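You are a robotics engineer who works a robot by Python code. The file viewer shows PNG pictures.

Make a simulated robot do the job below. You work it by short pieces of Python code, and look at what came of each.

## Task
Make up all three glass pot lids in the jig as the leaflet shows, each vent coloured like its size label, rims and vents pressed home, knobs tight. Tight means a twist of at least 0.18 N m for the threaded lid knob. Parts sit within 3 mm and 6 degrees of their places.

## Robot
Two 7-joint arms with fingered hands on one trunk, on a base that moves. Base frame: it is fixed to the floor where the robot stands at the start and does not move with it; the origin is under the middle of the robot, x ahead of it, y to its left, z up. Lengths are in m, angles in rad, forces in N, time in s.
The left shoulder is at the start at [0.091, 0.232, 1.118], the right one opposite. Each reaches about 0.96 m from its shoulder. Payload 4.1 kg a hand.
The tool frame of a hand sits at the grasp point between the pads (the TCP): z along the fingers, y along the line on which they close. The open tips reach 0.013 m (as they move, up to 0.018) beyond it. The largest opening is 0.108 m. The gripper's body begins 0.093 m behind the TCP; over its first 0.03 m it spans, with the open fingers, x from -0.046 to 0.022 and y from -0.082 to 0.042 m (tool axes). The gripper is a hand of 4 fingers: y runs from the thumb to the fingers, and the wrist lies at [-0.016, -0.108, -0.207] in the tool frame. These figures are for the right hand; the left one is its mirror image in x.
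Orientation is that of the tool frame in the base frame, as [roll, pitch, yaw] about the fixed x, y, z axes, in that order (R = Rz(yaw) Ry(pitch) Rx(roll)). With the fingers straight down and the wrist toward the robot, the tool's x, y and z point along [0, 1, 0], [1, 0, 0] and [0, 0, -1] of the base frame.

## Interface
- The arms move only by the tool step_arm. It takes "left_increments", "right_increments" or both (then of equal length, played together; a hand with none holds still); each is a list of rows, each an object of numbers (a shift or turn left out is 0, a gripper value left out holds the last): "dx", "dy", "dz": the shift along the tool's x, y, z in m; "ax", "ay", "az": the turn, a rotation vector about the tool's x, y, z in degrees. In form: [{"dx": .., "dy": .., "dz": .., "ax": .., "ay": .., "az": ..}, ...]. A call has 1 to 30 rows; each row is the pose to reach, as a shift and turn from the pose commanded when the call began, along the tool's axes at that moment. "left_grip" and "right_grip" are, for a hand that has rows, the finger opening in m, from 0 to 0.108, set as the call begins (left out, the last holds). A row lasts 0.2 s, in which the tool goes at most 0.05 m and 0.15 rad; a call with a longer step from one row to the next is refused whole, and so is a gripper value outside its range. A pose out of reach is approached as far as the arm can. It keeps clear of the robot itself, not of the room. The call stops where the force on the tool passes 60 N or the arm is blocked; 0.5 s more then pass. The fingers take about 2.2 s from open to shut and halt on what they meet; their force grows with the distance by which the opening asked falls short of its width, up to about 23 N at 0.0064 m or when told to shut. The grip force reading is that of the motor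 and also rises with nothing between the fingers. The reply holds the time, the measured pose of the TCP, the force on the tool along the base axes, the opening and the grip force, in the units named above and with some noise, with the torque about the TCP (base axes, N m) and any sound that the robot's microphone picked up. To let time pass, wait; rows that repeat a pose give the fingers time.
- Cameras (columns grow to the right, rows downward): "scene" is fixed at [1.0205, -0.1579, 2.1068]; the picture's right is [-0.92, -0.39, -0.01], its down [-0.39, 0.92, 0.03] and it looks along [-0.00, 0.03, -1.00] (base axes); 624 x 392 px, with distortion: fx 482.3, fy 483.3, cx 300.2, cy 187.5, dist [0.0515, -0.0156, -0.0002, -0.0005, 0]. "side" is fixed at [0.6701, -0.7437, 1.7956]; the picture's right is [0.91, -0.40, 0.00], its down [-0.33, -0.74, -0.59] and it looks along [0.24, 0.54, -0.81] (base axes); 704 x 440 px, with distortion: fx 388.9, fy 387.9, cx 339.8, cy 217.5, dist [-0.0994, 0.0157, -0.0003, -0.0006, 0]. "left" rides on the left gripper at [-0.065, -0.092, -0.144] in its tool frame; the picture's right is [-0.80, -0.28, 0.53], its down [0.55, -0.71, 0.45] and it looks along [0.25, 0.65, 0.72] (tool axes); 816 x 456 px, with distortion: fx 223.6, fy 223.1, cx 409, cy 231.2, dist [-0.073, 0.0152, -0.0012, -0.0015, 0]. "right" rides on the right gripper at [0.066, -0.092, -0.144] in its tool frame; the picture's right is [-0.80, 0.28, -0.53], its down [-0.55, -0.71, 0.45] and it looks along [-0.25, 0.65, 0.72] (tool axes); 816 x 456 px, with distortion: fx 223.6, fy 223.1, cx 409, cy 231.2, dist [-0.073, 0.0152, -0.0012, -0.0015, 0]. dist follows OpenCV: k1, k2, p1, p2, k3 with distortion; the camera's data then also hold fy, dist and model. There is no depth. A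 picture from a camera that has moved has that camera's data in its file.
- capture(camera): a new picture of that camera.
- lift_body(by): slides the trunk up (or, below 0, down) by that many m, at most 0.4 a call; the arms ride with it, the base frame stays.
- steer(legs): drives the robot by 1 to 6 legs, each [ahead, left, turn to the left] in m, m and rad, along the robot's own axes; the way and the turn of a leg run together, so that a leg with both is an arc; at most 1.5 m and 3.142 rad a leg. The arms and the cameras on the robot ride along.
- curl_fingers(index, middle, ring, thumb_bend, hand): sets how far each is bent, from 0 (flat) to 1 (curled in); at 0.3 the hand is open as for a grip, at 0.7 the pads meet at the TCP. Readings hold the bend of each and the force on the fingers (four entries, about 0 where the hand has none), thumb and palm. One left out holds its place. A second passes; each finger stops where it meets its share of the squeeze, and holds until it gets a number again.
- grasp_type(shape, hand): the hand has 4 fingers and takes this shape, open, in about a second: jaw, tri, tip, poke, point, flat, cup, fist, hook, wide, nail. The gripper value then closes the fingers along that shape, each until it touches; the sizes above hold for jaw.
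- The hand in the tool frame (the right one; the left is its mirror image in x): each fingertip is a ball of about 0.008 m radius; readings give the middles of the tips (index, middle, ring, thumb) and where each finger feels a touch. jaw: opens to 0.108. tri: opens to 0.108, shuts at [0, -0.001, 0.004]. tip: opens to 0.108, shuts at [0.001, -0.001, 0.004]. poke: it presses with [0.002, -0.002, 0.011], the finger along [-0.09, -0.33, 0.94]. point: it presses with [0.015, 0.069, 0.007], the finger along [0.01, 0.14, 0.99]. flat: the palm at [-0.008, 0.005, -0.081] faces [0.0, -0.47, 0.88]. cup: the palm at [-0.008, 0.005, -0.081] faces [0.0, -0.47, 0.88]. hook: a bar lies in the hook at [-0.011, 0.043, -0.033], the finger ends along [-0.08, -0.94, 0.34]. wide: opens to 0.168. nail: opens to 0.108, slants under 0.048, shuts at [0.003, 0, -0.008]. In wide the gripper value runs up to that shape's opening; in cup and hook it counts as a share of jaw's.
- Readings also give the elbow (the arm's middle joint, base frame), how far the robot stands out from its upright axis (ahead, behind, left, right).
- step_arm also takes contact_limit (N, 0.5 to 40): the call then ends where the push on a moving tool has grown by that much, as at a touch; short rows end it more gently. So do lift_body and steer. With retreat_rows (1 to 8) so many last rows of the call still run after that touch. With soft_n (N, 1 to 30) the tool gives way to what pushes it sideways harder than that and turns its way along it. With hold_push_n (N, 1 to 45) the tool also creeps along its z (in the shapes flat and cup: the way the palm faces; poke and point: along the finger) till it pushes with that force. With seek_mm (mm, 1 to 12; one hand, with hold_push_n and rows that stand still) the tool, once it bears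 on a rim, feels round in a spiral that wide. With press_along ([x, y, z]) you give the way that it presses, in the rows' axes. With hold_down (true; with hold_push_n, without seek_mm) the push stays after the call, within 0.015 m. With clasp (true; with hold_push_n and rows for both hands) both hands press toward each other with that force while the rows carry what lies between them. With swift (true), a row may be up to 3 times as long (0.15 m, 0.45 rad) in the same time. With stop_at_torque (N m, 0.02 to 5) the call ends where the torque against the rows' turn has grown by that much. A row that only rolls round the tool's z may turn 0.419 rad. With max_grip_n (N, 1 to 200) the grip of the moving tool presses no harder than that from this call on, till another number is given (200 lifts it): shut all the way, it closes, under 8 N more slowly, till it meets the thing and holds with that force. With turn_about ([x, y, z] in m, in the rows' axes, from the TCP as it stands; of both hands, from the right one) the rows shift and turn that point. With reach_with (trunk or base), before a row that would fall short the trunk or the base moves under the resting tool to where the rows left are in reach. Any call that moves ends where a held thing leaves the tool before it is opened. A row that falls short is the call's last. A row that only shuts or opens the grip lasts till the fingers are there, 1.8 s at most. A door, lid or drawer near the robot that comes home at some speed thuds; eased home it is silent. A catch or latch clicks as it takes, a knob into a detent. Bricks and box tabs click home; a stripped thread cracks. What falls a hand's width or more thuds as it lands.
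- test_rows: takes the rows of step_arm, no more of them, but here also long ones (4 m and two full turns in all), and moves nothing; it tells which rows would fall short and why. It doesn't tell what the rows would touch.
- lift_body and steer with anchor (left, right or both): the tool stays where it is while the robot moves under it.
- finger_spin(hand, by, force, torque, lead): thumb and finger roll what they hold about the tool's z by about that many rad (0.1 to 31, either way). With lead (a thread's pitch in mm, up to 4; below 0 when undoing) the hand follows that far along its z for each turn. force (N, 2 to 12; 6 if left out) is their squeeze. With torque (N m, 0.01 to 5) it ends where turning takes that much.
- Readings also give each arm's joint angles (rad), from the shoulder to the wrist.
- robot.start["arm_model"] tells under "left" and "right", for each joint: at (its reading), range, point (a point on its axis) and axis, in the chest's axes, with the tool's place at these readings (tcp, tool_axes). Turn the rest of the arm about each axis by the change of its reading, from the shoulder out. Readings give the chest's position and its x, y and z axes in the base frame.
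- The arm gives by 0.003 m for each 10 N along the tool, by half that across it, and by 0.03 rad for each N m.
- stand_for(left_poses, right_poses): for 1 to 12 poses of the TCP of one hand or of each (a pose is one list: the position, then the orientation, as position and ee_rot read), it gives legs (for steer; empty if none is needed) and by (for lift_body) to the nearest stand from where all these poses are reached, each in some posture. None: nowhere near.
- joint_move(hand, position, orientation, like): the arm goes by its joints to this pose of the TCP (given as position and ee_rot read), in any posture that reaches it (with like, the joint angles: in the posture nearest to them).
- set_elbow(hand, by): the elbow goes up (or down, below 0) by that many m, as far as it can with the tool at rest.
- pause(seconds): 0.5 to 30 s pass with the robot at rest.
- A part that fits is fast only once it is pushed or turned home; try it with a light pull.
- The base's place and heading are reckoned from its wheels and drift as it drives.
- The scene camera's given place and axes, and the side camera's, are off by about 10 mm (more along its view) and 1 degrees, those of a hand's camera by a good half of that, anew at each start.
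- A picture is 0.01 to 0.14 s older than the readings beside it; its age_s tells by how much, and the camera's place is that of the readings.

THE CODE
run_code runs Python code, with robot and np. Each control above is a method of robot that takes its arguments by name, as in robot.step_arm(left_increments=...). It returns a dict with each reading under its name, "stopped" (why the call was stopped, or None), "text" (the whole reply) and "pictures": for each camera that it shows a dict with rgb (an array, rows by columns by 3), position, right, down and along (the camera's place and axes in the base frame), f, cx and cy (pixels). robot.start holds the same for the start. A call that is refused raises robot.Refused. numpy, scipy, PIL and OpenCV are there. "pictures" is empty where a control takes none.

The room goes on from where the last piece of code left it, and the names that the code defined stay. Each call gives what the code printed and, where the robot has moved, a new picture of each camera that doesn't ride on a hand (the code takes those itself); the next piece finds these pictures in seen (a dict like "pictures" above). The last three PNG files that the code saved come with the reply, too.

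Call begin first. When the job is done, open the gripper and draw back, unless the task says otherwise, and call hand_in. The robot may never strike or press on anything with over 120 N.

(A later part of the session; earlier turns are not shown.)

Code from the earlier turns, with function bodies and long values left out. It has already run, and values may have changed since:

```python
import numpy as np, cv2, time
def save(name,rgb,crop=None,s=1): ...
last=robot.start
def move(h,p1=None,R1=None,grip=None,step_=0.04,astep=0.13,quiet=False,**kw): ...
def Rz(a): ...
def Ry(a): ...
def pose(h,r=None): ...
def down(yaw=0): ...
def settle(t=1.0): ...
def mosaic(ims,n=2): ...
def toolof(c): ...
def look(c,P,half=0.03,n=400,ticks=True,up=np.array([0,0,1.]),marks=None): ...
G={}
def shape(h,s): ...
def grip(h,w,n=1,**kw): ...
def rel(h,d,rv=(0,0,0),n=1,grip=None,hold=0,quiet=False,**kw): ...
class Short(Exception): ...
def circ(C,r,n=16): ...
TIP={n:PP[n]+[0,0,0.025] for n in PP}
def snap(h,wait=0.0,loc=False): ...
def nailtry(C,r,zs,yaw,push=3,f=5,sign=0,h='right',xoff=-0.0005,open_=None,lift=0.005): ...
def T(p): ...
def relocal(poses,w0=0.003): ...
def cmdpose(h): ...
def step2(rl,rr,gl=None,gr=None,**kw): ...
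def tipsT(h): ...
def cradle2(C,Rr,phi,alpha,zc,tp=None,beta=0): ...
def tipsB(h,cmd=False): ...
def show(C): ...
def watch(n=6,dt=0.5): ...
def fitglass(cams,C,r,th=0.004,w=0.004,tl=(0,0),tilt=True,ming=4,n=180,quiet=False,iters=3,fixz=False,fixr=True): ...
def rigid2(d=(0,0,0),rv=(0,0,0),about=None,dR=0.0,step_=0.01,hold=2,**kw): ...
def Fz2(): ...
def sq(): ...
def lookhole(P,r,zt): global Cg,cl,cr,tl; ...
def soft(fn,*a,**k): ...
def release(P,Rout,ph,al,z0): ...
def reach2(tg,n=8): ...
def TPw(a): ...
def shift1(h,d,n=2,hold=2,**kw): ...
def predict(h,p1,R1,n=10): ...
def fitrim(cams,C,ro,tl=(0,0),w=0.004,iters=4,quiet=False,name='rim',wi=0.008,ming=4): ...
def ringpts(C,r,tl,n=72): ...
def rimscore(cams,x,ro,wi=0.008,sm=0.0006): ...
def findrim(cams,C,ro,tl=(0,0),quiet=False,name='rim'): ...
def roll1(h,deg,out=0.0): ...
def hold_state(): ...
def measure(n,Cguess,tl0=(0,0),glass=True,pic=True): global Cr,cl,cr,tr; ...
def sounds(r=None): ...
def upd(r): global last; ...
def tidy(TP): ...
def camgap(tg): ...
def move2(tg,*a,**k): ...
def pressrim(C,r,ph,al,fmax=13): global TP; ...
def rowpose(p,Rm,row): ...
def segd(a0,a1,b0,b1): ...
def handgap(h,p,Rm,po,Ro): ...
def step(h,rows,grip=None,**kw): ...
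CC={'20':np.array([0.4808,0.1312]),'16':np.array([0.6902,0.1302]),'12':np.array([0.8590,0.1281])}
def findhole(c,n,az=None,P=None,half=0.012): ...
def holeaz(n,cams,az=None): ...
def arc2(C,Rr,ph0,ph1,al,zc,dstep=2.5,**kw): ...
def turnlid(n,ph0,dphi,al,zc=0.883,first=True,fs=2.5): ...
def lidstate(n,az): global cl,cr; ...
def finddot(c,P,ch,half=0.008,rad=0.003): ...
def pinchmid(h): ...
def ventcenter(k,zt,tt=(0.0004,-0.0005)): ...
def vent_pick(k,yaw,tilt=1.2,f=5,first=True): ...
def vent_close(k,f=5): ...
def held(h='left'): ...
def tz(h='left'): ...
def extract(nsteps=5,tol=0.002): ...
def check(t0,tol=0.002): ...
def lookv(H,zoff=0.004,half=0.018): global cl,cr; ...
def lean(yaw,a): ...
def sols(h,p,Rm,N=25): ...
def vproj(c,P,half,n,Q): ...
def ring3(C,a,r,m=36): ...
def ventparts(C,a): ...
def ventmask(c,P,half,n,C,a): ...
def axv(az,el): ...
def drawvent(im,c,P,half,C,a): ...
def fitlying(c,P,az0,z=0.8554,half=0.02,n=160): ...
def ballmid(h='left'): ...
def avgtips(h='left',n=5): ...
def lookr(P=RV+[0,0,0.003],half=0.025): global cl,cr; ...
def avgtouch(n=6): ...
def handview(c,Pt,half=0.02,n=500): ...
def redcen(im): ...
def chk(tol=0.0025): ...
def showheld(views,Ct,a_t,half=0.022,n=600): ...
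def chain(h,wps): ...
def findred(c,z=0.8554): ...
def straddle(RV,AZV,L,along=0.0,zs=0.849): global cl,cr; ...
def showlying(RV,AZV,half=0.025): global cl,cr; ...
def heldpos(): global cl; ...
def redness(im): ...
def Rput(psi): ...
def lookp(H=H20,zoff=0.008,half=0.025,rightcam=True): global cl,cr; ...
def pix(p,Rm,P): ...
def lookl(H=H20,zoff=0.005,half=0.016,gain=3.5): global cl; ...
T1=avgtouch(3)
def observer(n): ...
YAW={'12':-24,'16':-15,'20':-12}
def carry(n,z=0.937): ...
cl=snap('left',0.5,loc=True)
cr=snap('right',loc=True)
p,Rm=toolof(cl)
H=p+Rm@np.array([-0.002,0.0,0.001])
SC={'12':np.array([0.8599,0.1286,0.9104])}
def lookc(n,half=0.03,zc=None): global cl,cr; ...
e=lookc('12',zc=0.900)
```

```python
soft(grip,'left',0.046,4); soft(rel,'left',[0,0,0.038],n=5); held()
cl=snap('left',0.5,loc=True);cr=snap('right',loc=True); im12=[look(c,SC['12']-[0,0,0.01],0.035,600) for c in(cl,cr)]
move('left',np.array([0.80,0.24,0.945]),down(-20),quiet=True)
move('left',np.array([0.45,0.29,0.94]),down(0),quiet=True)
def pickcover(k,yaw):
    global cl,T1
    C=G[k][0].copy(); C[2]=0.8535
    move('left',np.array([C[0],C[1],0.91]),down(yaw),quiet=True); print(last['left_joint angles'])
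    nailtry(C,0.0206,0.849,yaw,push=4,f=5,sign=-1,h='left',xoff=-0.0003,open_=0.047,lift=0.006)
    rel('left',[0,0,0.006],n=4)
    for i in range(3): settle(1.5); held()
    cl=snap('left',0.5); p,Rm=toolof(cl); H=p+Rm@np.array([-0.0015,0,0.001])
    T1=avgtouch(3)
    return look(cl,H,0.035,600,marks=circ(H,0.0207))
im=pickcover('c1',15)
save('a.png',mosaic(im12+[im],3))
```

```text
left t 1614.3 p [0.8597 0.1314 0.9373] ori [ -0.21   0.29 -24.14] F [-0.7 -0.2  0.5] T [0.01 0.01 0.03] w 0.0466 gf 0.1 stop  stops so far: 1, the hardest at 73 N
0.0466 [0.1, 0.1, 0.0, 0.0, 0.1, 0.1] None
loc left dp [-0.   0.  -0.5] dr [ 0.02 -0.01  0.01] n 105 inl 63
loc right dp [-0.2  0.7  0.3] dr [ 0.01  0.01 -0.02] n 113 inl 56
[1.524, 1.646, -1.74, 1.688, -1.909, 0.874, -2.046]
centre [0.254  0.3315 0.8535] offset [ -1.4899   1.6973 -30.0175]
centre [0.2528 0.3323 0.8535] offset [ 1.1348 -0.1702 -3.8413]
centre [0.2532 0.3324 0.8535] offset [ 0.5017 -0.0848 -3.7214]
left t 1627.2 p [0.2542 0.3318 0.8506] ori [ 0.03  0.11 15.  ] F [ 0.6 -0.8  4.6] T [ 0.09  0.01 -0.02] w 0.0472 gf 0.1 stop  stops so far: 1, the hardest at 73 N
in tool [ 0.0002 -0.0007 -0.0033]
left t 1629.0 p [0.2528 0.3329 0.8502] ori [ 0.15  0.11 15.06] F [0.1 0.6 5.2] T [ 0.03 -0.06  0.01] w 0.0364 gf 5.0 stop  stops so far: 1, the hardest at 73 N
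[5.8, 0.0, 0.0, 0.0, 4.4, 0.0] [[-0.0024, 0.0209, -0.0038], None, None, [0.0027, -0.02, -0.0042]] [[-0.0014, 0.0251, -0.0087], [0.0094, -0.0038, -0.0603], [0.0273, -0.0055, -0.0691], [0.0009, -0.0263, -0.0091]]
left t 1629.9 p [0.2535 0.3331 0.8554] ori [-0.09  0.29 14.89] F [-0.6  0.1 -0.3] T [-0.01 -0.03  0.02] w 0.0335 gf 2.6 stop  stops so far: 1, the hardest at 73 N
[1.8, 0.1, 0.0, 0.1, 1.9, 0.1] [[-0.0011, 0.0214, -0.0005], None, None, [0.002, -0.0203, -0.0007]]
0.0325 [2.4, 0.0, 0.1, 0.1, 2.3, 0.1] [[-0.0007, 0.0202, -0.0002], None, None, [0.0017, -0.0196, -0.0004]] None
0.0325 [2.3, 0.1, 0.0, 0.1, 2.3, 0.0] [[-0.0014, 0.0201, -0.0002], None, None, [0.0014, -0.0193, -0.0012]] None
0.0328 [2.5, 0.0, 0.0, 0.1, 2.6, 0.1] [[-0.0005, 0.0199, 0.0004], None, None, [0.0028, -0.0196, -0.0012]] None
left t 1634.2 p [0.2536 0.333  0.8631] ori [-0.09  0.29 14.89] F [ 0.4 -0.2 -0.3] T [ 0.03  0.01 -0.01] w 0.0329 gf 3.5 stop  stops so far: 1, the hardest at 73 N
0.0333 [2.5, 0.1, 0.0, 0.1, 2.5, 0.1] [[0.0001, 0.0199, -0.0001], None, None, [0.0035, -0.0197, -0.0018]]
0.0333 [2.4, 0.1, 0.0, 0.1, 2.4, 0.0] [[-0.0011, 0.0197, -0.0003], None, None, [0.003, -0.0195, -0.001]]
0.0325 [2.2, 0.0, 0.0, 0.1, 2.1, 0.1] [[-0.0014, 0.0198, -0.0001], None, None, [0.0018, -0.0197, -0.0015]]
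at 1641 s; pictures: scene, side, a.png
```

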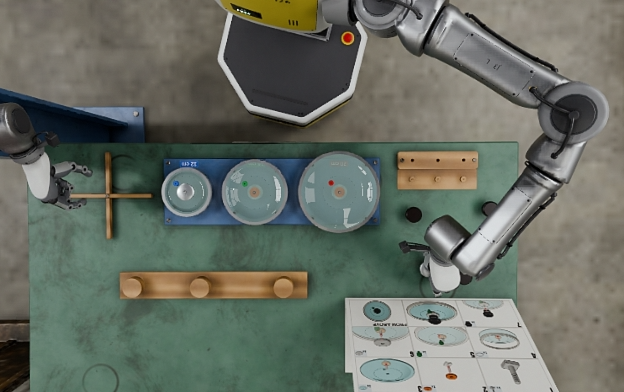

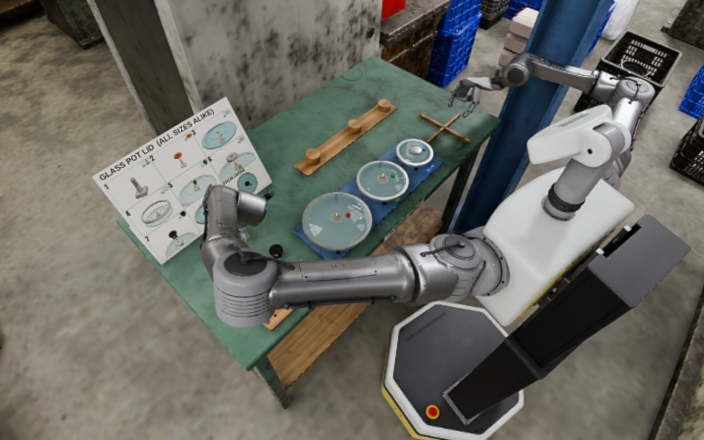

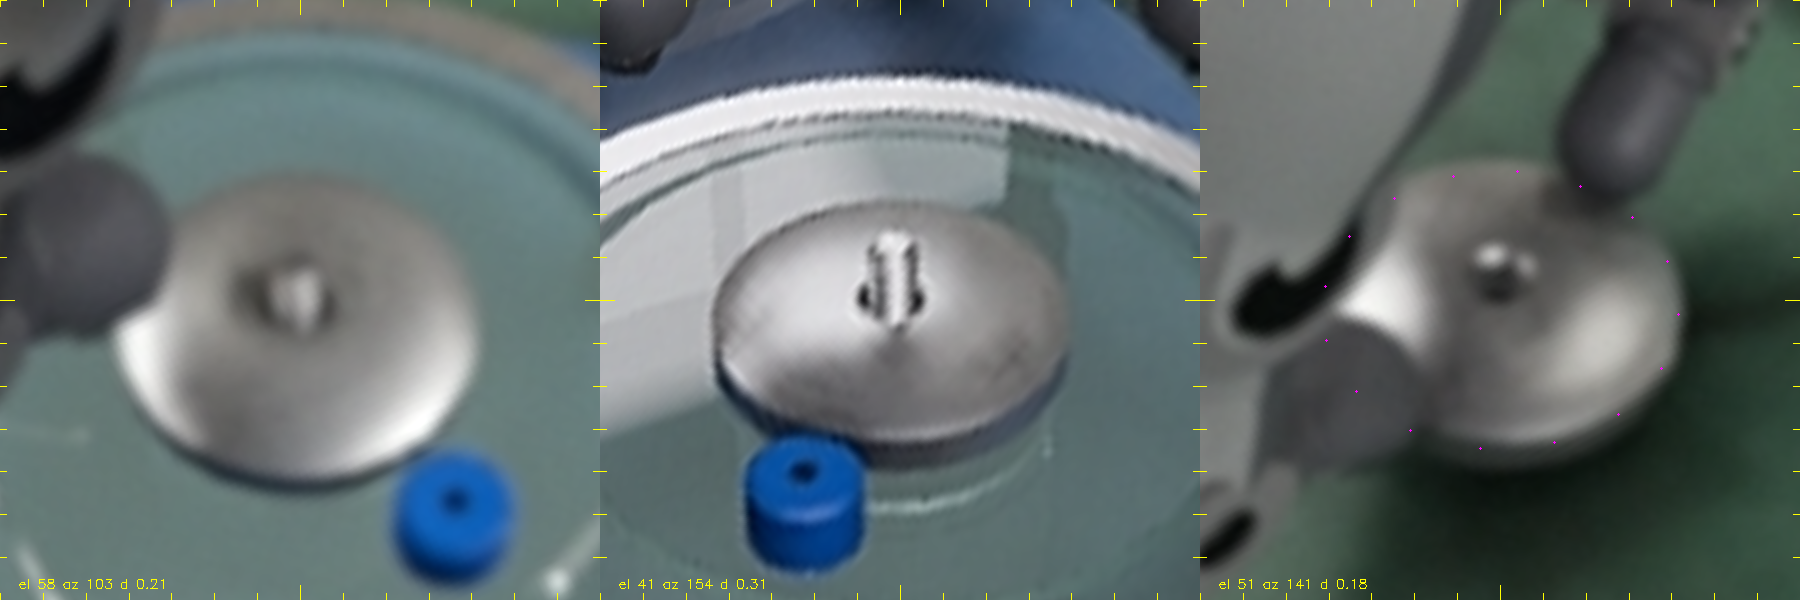

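```python
observer('16')
carry('16',z=0.940)
SC['16']=np.array([0.6902,0.1303,0.9147])
e=lookc('16',half=0.035,zc=0.922)
```

```text
right t 1644.5 p [0.9109 0.1496 0.9484] ori [-0.09 24.92  0.28] F [-0.2 -0.   0.6] T [-0.03  0.02 -0.03] w 0.0521 gf 0.1 stop  stops so far: 1, the hardest at 73 N
left t 1654.4 p [0.6888 0.1295 0.9413] ori [ -0.26  -0.06 -15.19] F [-0.3  0.5 -1.1] T [ 0.01 -0.    0.02] w 0.0337 gf 2.9 stop  stops so far: 1, the hardest at 73 N
0.0337 [2.3, 0.1, 0.1, 0.1, 2.4, 0.0] [[0.0005, 0.02, -0.0002], None, None, [0.0028, -0.0195, -0.001]]
loc left dp [0.4 0.5 0.5] dr [ 0.01 -0.04  0.07] n 157 inl 81
loc right dp [-1.   1.1 -0.4] dr [0.03 0.01 0.08] n 176 inl 107
0.0337 [2.4, 0.0, 0.1, 0.0, 2.4, 0.1] [[0.0, 0.0207, -0.0003], None, None, [0.0035, -0.0198, -0.0014]]
tool [0.6885 0.1301 0.9422]
lateral [-0.2  0.8] shift mm [-0.6  1. ]
at 1655 s; pictures: scene, side, a.png
```

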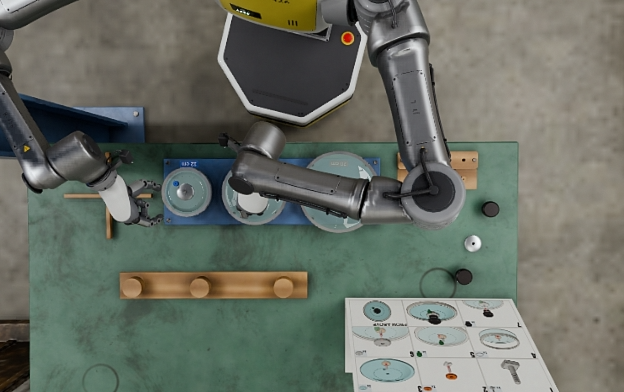

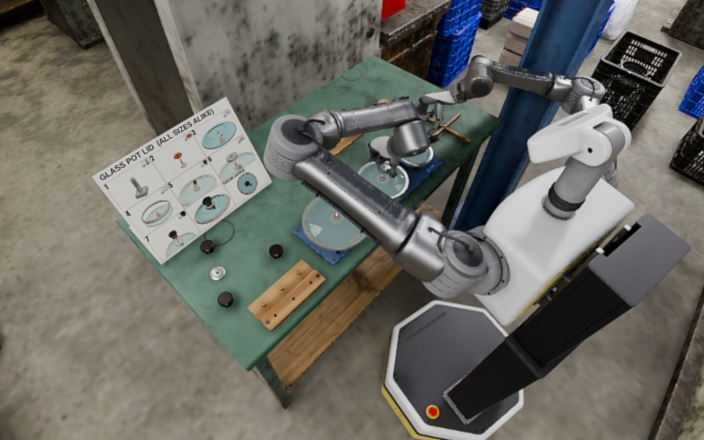

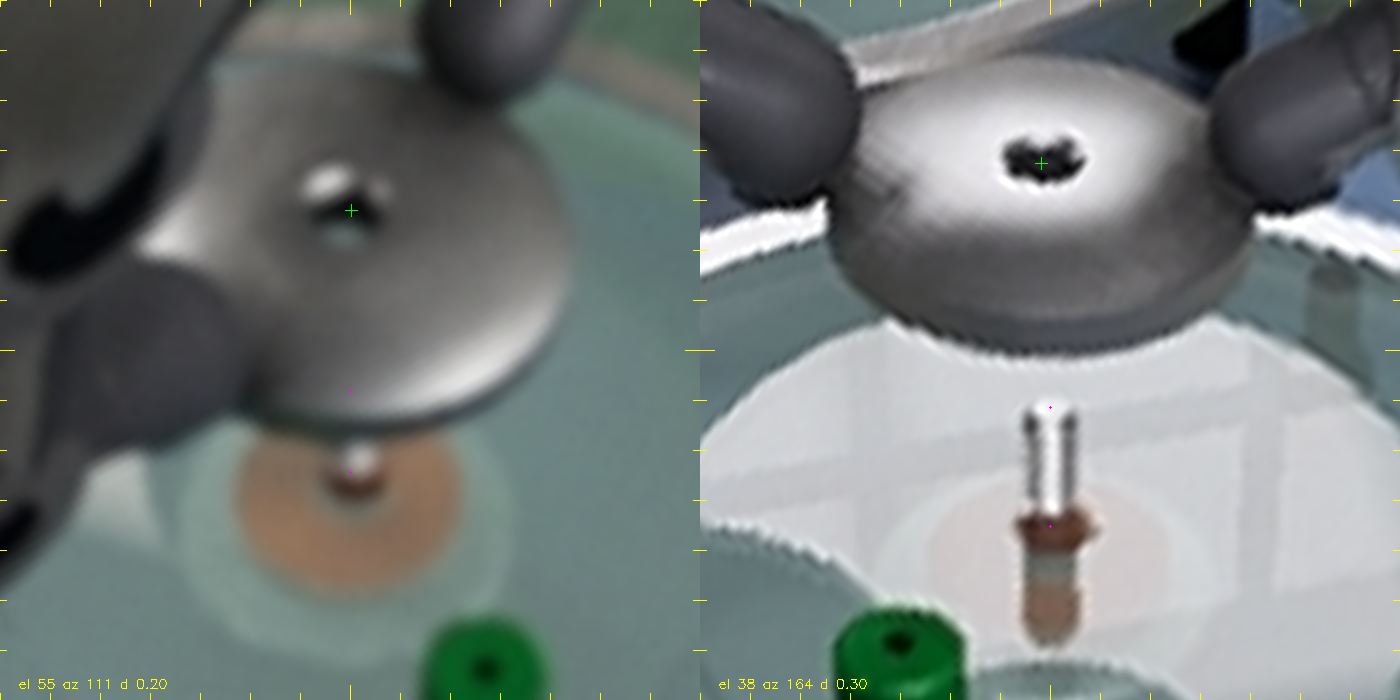

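```python
def threadcover(n,e0,bias=np.array([0.0003,0,0])):
    p=pose('left')[0]
    rel('left',np.array(e0)+[0,0,SC[n][2]+0.009-p[2]],n=8,contact_limit=1.5); chk(0.004)
    for it in range(4):
        e=lookc(n)+bias
        if np.linalg.norm(e)<0.0009: break
        rel('left',e*0.7,n=2,hold=1,quiet=True)
    else: raise Short('not aligned')
    soft(rel,'left',e*0.5+[0,0,-0.024],n=24,contact_limit=1.2)
    lookc(n,zc=SC[n][2]-0.01)
threadcover('16',[0.0001,0.0008,0])
```

```text
left t 1656.8 p [0.6908 0.1305 0.9254] ori [ -0.55  -0.11 -15.19] F [ 1.2 -1.   0.1] T [-0.04  0.01 -0.02] w 0.0337 gf 3.1 stop  stops so far: 1, the hardest at 73 N
loc left dp [-0.7  0.3  0.8] dr [ 0.05 -0.02  0.05] n 147 inl 74
loc right dp [-0.8  1.  -0.2] dr [0.05 0.01 0.07] n 167 inl 88
0.0337 [2.3, 0.0, 0.0, 0.0, 2.4, 0.0] [[-0.0003, 0.0201, 0.0007], None, None, [0.003, -0.0194, -0.0007]]
tool [0.6894 0.1311 0.9263]
lateral [-1.5 -0.4] shift mm [-1.6  0.1]
loc left dp [ 0.1 -0.1  0.2] dr [ 0.02 -0.02  0.06] n 150 inl 78
loc right dp [-0.7  0.8 -0.2] dr [0.06 0.01 0.07] n 169 inl 89
0.0337 [2.4, 0.0, 0.0, 0.0, 2.4, 0.1] [[-0.0003, 0.0201, 0.0001], None, None, [0.0023, -0.0191, -0.001]]
tool [0.6872 0.1306 0.9257]
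lateral [0.6 0.6] shift mm [0.5 0.5]
loc left dp [0.2 0.4 0.4] dr [ 0.01 -0.05  0.03] n 139 inl 71
loc right dp [-1.1  0.9 -0.3] dr [0.05 0.02 0.05] n 173 inl 96
0.0337 [2.4, 0.0, 0.0, 0.0, 2.3, 0.0] [[-0.0001, 0.0205, 0.0004], None, None, [0.0031, -0.02, 0.0001]]
tool [0.6892 0.1316 0.9255]
lateral [-1.5 -0.5] shift mm [-1.6 -0.1]
loc left dp [ 0.5 -0.   0.3] dr [ 0.01 -0.07 -0.01] n 135 inl 56
loc right dp [-0.9  0.6  0. ] dr [ 0.06 -0.01  0.05] n 167 inl 80
0.0337 [2.4, 0.1, 0.1, 0.0, 2.4, 0.1] [[0.0, 0.0199, -0.0005], None, None, [0.0027, -0.0202, -0.0012]]
tool [0.6884 0.131  0.9245]
lateral [-0.8  0. ] shift mm [-0.9  0.3]
left t 1666.2 p [0.6876 0.1303 0.9041] ori [ -0.44   0.   -15.08] F [ 0.1 -0.4  0.4] T [ 0.01 -0.    0.02] w 0.0336 gf 2.5 stop stopped in row 23 (left hand): the force on the tool changed by as much as was asked; the commanded pose now l stops so far: 1, the hardest at 73 N
loc left dp [0.2 0.  0.6] dr [ 0.01 -0.09  0.03] n 131 inl 66
loc right dp [-0.9  1.  -0. ] dr [0.02 0.   0.04] n 162 inl 92
0.0336 [2.5, 0.1, 0.1, 0.1, 2.5, 0.0] [[0.0019, 0.0198, -0.0012], None, None, [0.0017, -0.0199, -0.0013]]
tool [0.6881 0.1308 0.9047]
lateral [ 2.8 -0.1] shift mm [ 3.4 -1.2]
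at 1667 s; pictures: scene, side, a.png
```

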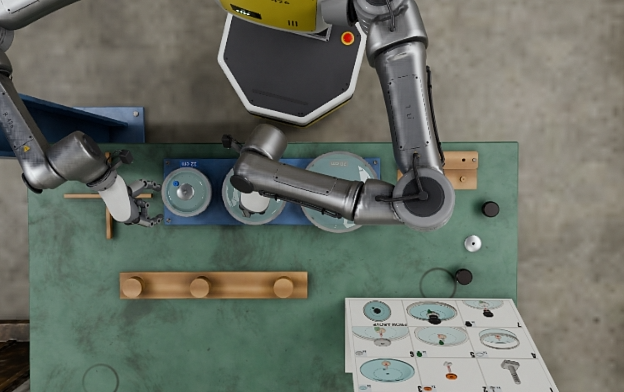

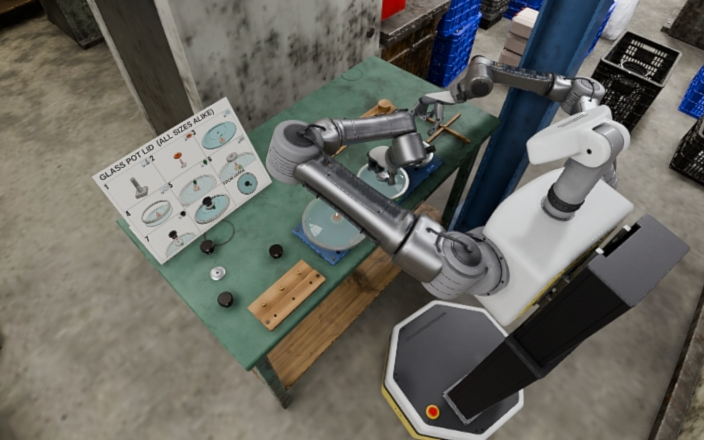

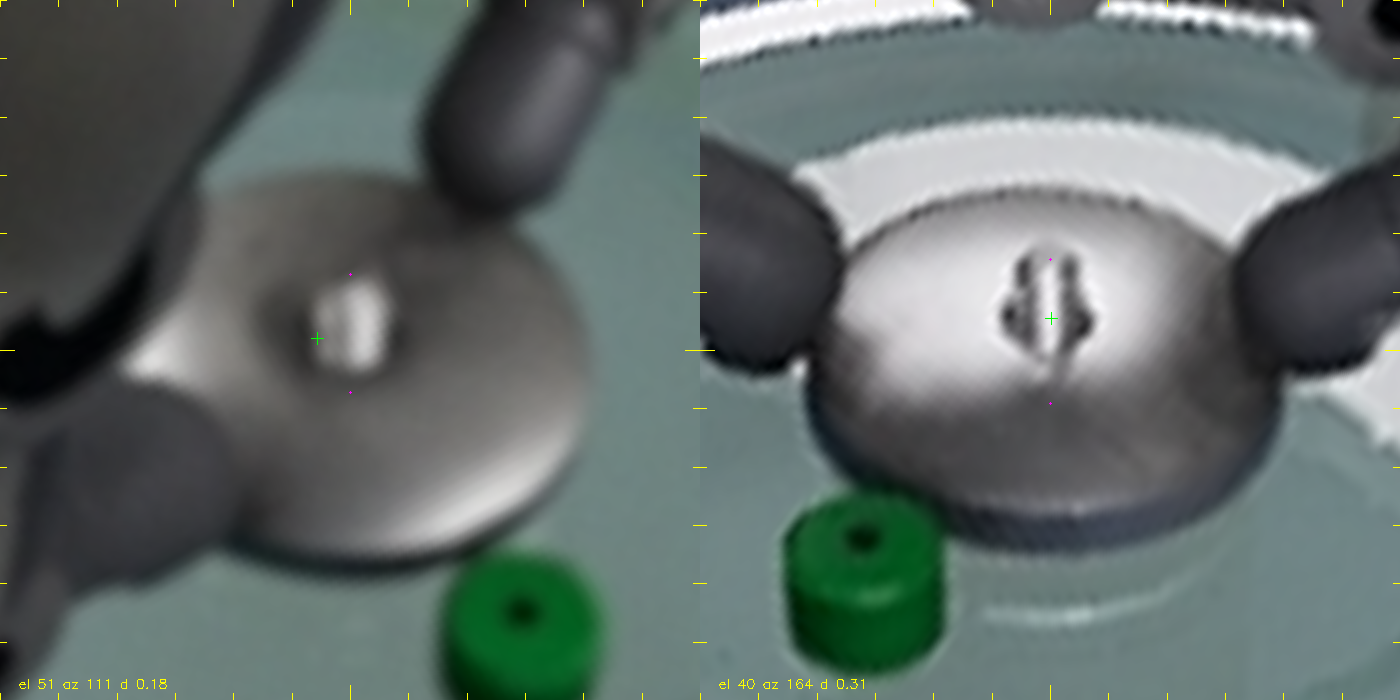

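```python
soft(grip,'left',0.046,4); soft(rel,'left',[0,0,0.038],n=5); held()
cl=snap('left',0.5,loc=True);cr=snap('right',loc=True); im16=[look(c,SC['16']-[0,0,0.01],0.035,600) for c in(cl,cr)]
move('left',np.array([0.60,0.24,0.945]),down(-10),quiet=True)
move('left',np.array([0.35,0.28,0.935]),down(10),quiet=True)
im=pickcover('c0',25)
save('a.png',mosaic(im16+[im],3))
```

```text
left t 1670.0 p [0.6869 0.1313 0.9413] ori [ -0.44  -0.06 -15.08] F [-0.6  0.2  0.3] T [-0.01  0.04 -0.02] w 0.0471 gf 0.1 stop  stops so far: 1, the hardest at 73 N
0.0471 [0.0, 0.0, 0.1, 0.1, 0.0, 0.0] None
loc left dp [ 0.5 -0.3 -0.2] dr [-0.01 -0.   -0.02] n 169 inl 89
loc right dp [-0.8  0.8  0.2] dr [ 0.03 -0.03  0.05] n 183 inl 106
[1.4, 1.894, -1.696, 1.737, -1.89, 0.831, -2.08]
centre [0.1413 0.2693 0.8535] offset [  1.8794   2.2036 -30.4558]
centre [0.1405 0.2714 0.8535] offset [-2.6969  2.162  -4.9114]
centre [0.1403 0.2702 0.8535] offset [-0.1014 -0.1381 -4.3911]
left t 1682.7 p [0.1412 0.2713 0.8503] ori [ 0.26 -0.17 25.03] F [ 0.1 -0.3  5.7] T [ 0.03 -0.01 -0.03] w 0.0473 gf 0.0 stop  stops so far: 1, the hardest at 73 N
in tool [ 0.0011  0.0002 -0.0032]
left t 1684.7 p [0.141  0.2716 0.8499] ori [ 0.09 -0.06 25.09] F [-1.1  0.2  5. ] T [ 0.03 -0.03  0.01] w 0.0363 gf 4.7 stop  stops so far: 1, the hardest at 73 N
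[4.9, 0.1, 0.1, 0.0, 4.0, 0.0] [[-0.0018, 0.0218, -0.0026], None, None, [-0.0001, -0.0211, -0.0051]] [[-0.0012, 0.0247, -0.0073], [0.0089, -0.0041, -0.0608], [0.0266, -0.0065, -0.0681], [0.0007, -0.0263, -0.0101]]
left t 1685.7 p [0.1411 0.2695 0.8553] ori [-0.03 -0.06 25.2 ] F [-0.6 -0.3  0.2] T [ 0.01  0.02 -0.02] w 0.0332 gf 3.1 stop  stops so far: 1, the hardest at 73 N
[2.3, 0.0, 0.0, 0.0, 2.4, 0.1] [[0.0025, 0.0197, -0.0011], None, None, [0.0004, -0.0202, -0.0006]]
0.0301 [2.8, 0.1, 0.0, 0.0, 2.6, 0.1] [[0.0018, 0.0204, -0.0002], None, None, [-0.0019, -0.0221, 0.0009]] None
0.0301 [2.8, 0.0, 0.1, 0.0, 2.7, 0.0] [[0.0024, 0.0201, 0.0004], None, None, [-0.002, -0.0214, 0.001]] None
0.0301 [2.7, 0.0, 0.0, 0.1, 2.6, 0.0] [[0.0021, 0.02, 0.0003], None, None, [-0.0014, -0.0215, 0.0007]] None
left t 1689.9 p [0.1414 0.2707 0.8614] ori [-0.03 -0.06 25.09] F [ 0.1 -0.3  0. ] T [ 0.05  0.02 -0.01] w 0.0301 gf 2.4 stop  stops so far: 1, the hardest at 73 N
0.0301 [2.8, 0.1, 0.0, 0.0, 2.7, 0.0] [[0.0014, 0.0208, 0.0006], None, None, [-0.0026, -0.0208, 0.0012]]
0.0301 [2.8, 0.0, 0.0, 0.0, 2.6, 0.0] [[0.0018, 0.02, 0.0001], None, None, [-0.0014, -0.0213, 0.0007]]
0.0301 [2.7, 0.1, 0.0, 0.1, 2.6, 0.0] [[0.0011, 0.0198, 0.0003], None, None, [-0.0012, -0.0206, 0.0012]]
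at 1696 s; pictures: scene, side, a.png
```

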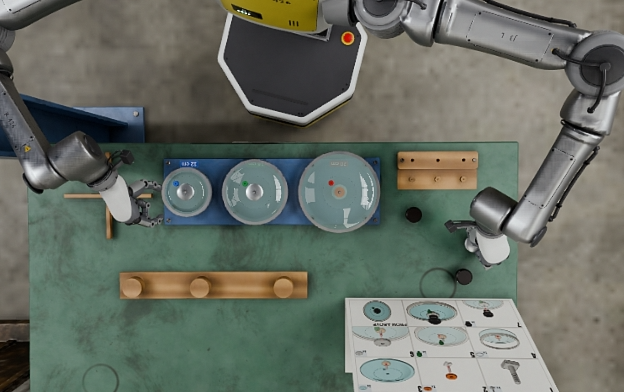

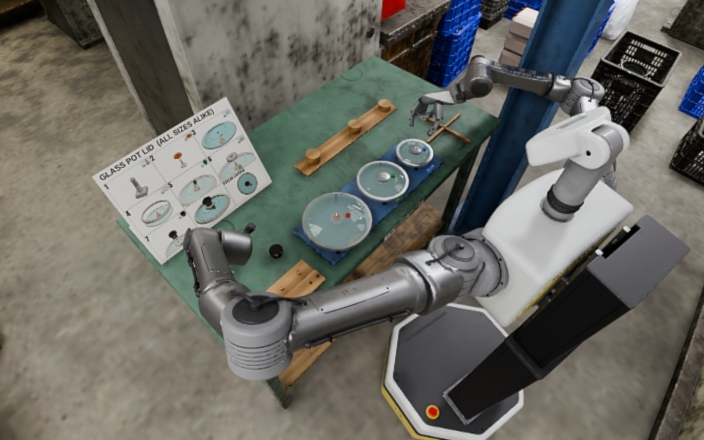

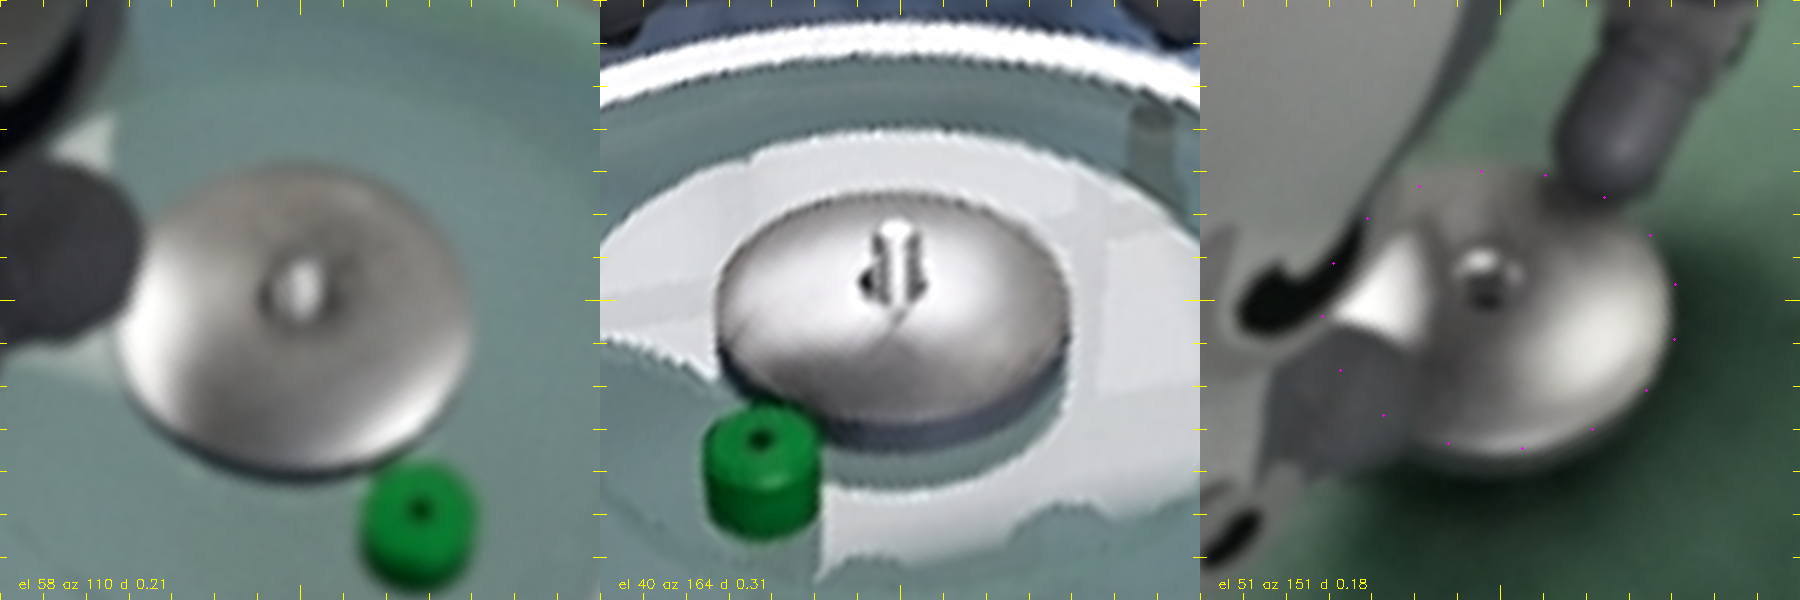

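```python
observer('20')
carry('20',z=0.944)
SC['20']=np.array([0.4803,0.1326,0.919])
print(last['left_joint angles'])
e=lookc('20',half=0.035,zc=0.926)
```

```text
right t 1699.9 p [0.7094 0.1507 0.956 ] ori [ 0.26 25.32 -0.07] F [-0.5  0.6  0.2] T [-0.04 -0.02  0.03] w 0.0521 gf 0.1 stop  stops so far: 1, the hardest at 73 N
left t 1707.7 p [0.4785 0.1317 0.9405] ori [  0.32  -0.11 -12.15] F [1.1 0.2 0. ] T [-0.03 -0.01 -0.01] w 0.0303 gf 3.4 stop  stops so far: 1, the hardest at 73 N
0.0303 [2.6, 0.0, 0.0, 0.0, 2.7, 0.0] [[0.002, 0.0197, -0.0006], None, None, [-0.0005, -0.0211, -0.0004]]
[1.684, 1.527, -1.613, 2.412, -2.058, 1.147, -1.689]
loc left dp [-0.3 -0.3  0.1] dr [0.02 0.03 0.04] n 143 inl 71
loc right dp [0.2 0.  0.3] dr [ 0.02 -0.02  0.08] n 181 inl 103
0.0303 [2.6, 0.1, 0.0, 0.1, 2.6, 0.0] [[0.0018, 0.0202, 0.0001], None, None, [-0.0009, -0.0211, -0.0005]]
tool [0.4776 0.1322 0.9409]
lateral [3.  2.5] shift mm [2.5 1.9]
at 1708 s; pictures: scene, side, a.png
```

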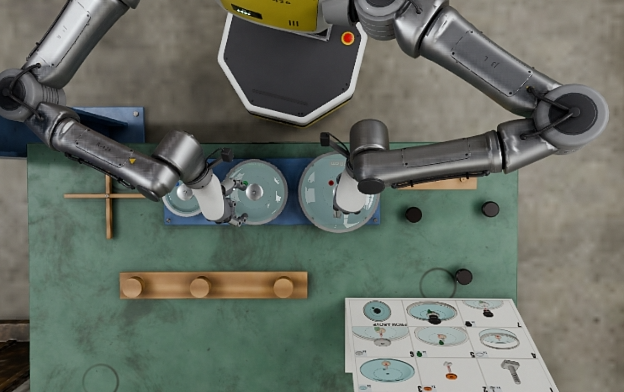

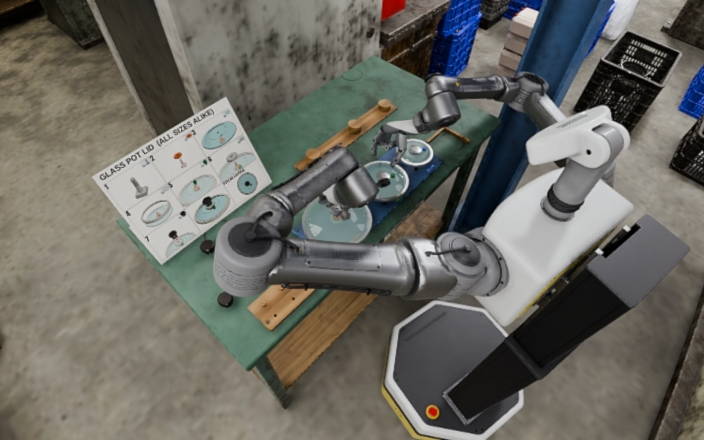

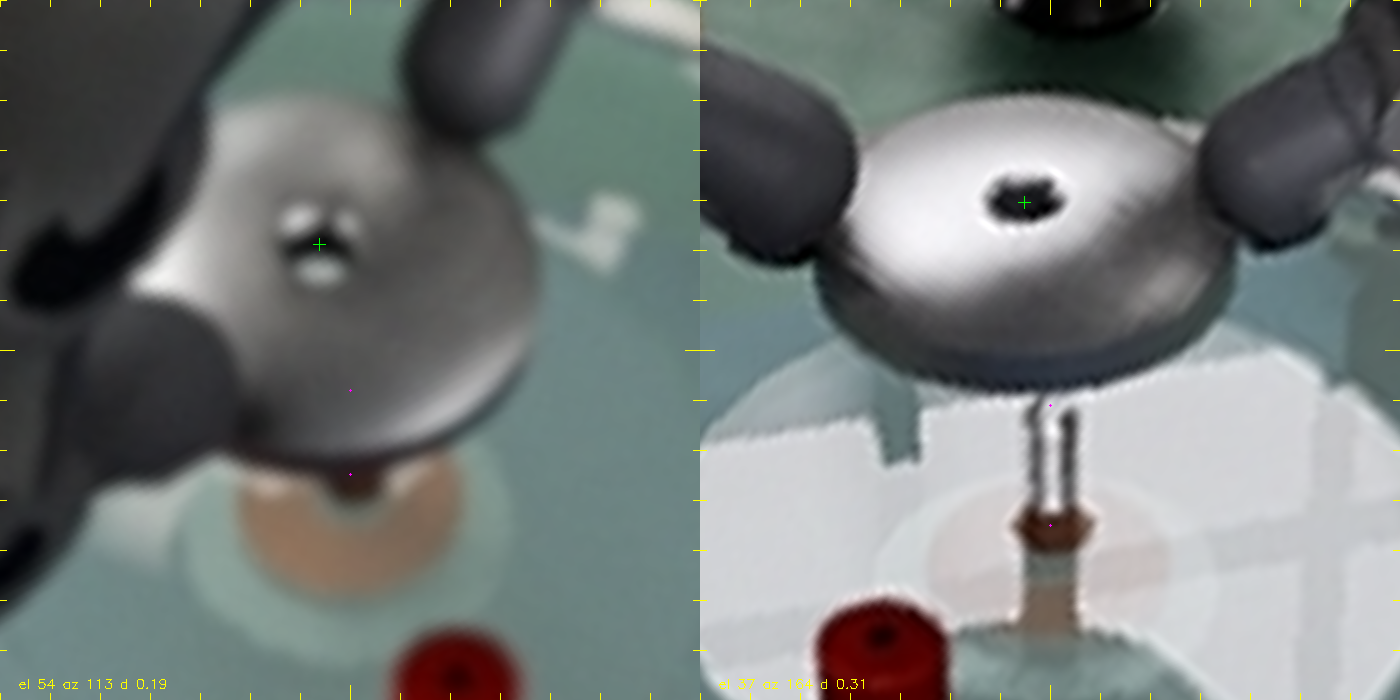

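```python
SC['20']=np.array([0.4804,0.1328,0.919])
threadcover('20',[0.0026,0.002,0],bias=np.zeros(3))
```

```text
left t 1710.1 p [0.4798 0.1341 0.9288] ori [  0.15  -0.11 -12.27] F [-0.9 -1.  -0.1] T [-0.    0.02  0.01] w 0.0303 gf 3.1 stop  stops so far: 1, the hardest at 73 N
loc left dp [-0.  -0.3 -0. ] dr [ 0.03 -0.01  0.06] n 142 inl 78
loc right dp [ 0.1 -0.1  0.3] dr [0.01 0.   0.05] n 177 inl 93
0.0303 [2.6, 0.0, 0.1, 0.0, 2.7, 0.0] [[0.0018, 0.0196, 0.0], None, None, [-0.0007, -0.0216, 0.0]]
tool [0.48   0.1338 0.9287]
lateral [0.4 0.1] shift mm [ 0.5 -0.1]
left t 1715.9 p [0.4805 0.1339 0.9078] ori [  0.09  -0.11 -12.27] F [0.  0.1 0.1] T [-0.04  0.04 -0.01] w 0.0304 gf 2.7 stop stopped in row 24 (left hand): the force on the tool changed by as much as was asked; the commanded pose now l stops so far: 1, the hardest at 73 N
loc left dp [-0.1 -0.5  0.8] dr [0.02 0.02 0.07] n 128 inl 65
loc right dp [ 0.  -0.   0.3] dr [ 0.03 -0.02  0.07] n 172 inl 91
0.0304 [2.6, 0.1, 0.0, 0.0, 2.7, 0.0] [[0.002, 0.0197, 0.0004], None, None, [0.0005, -0.0195, 0.0]]
tool [0.4796 0.1335 0.909 ]
lateral [-4.2 -1. ] shift mm [-4.7  0.3]
at 1716 s; pictures: scene, side, a.png
```

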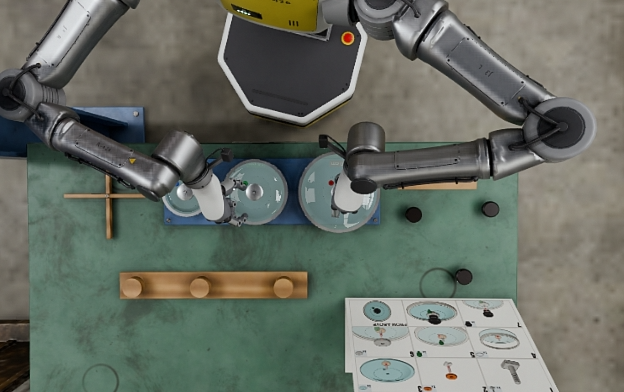

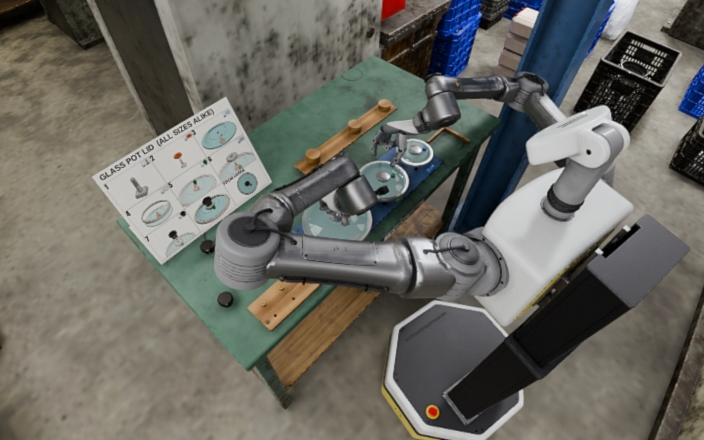

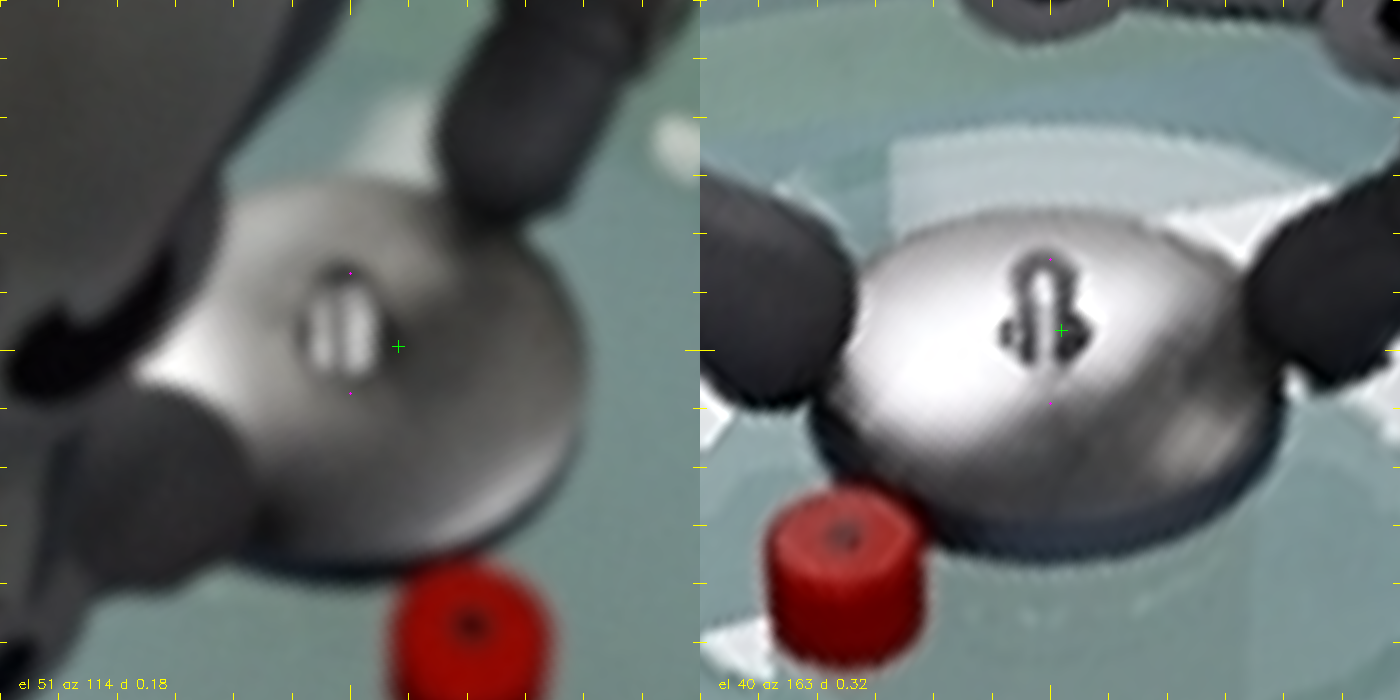

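```python
soft(grip,'left',0.046,4); soft(rel,'left',[0,0,0.038],n=5); held()
cl=snap('left',0.5,loc=True);cr=snap('right',loc=True); im20=[look(c,SC['20']-[0,0,0.01],0.035,600) for c in(cl,cr)]
move('left',np.array([0.42,0.22,0.95]),down(5),quiet=True)
K1=G['k1'][0].copy()
move('left',np.array([K1[0],K1[1],0.93]),down(15)); shape('left','tip'); grip('left',0.056,3,max_grip_n=12)
Rob=Ry(40)@down(0)
if chain('right',[([0.53,0.26,0.96],Rob),([0.52,0.27,0.925],Rob)]): move('right',np.array([0.53,0.26,0.96]),Rob,quiet=True); move('right',np.array([0.52,0.27,0.925]),Rob)
cl=snap('left',0.5,loc=True);cr=snap('right',loc=True)
save('a.png',mosaic(im20+[look(c,K1-[0,0,0.012],0.035,600) for c in(cl,cr)],2))
print(last['left_fingertips'])
```

```text
left t 1719.7 p [0.48   0.1325 0.9453] ori [  0.15  -0.11 -12.27] F [0.  0.  0.2] T [ 0.    0.01 -0.02] w 0.0457 gf 0.1 stop  stops so far: 1, the hardest at 73 N
0.0457 [0.1, 0.0, 0.0, 0.0, 0.0, 0.0] None
loc left dp [0.2 0.  0.2] dr [0.03 0.03 0.01] n 142 inl 61
loc right dp [ 0.2 -0.   0.4] dr [ 0.03 -0.01  0.07] n 172 inl 89
left t 1722.6 p [0.2961 0.1912 0.9312] ori [ 0.21  0.29 15.  ] F [-0.8  0.   0.2] T [-0.02 -0.01 -0.01] w 0.0458 gf 0.1 stop  stops so far: 1, the hardest at 73 N
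[0.53 0.26 0.96] [ 1.29  0.34 -0.96  1.45 -2.15  0.94 -1.84] margin 0.58 elbow [0.97 0.   1.06] wrist [0.68 0.15 1.11]
[0.52  0.27  0.925] [ 1.26  0.3  -0.99  1.39 -2.18  0.88 -1.87] margin 0.68 elbow [0.95 0.   1.04] wrist [0.67 0.16 1.07]
right t 1728.2 p [0.5215 0.2738 0.9274] ori [ 0.38 40.45 -0.01] F [-0.  -0.5  1. ] T [-0.01 -0.02  0.02] w 0.0521 gf 0.1 stop  stops so far: 1, the hardest at 73 N
loc left dp [ 0.2 -0.   0.1] dr [ 0.   -0.02  0.02] n 25 inl 13
loc right dp [-0.  -0.7  0.4] dr [-0.03  0.03 -0.01] n 48 inl 18
[[0.0, 0.0353, 0.0042], [0.0088, -0.0038, -0.0512], [0.0268, -0.0072, -0.0605], [0.0031, -0.0358, 0.0033]]
at 1729 s; pictures: scene, side, a.png
```

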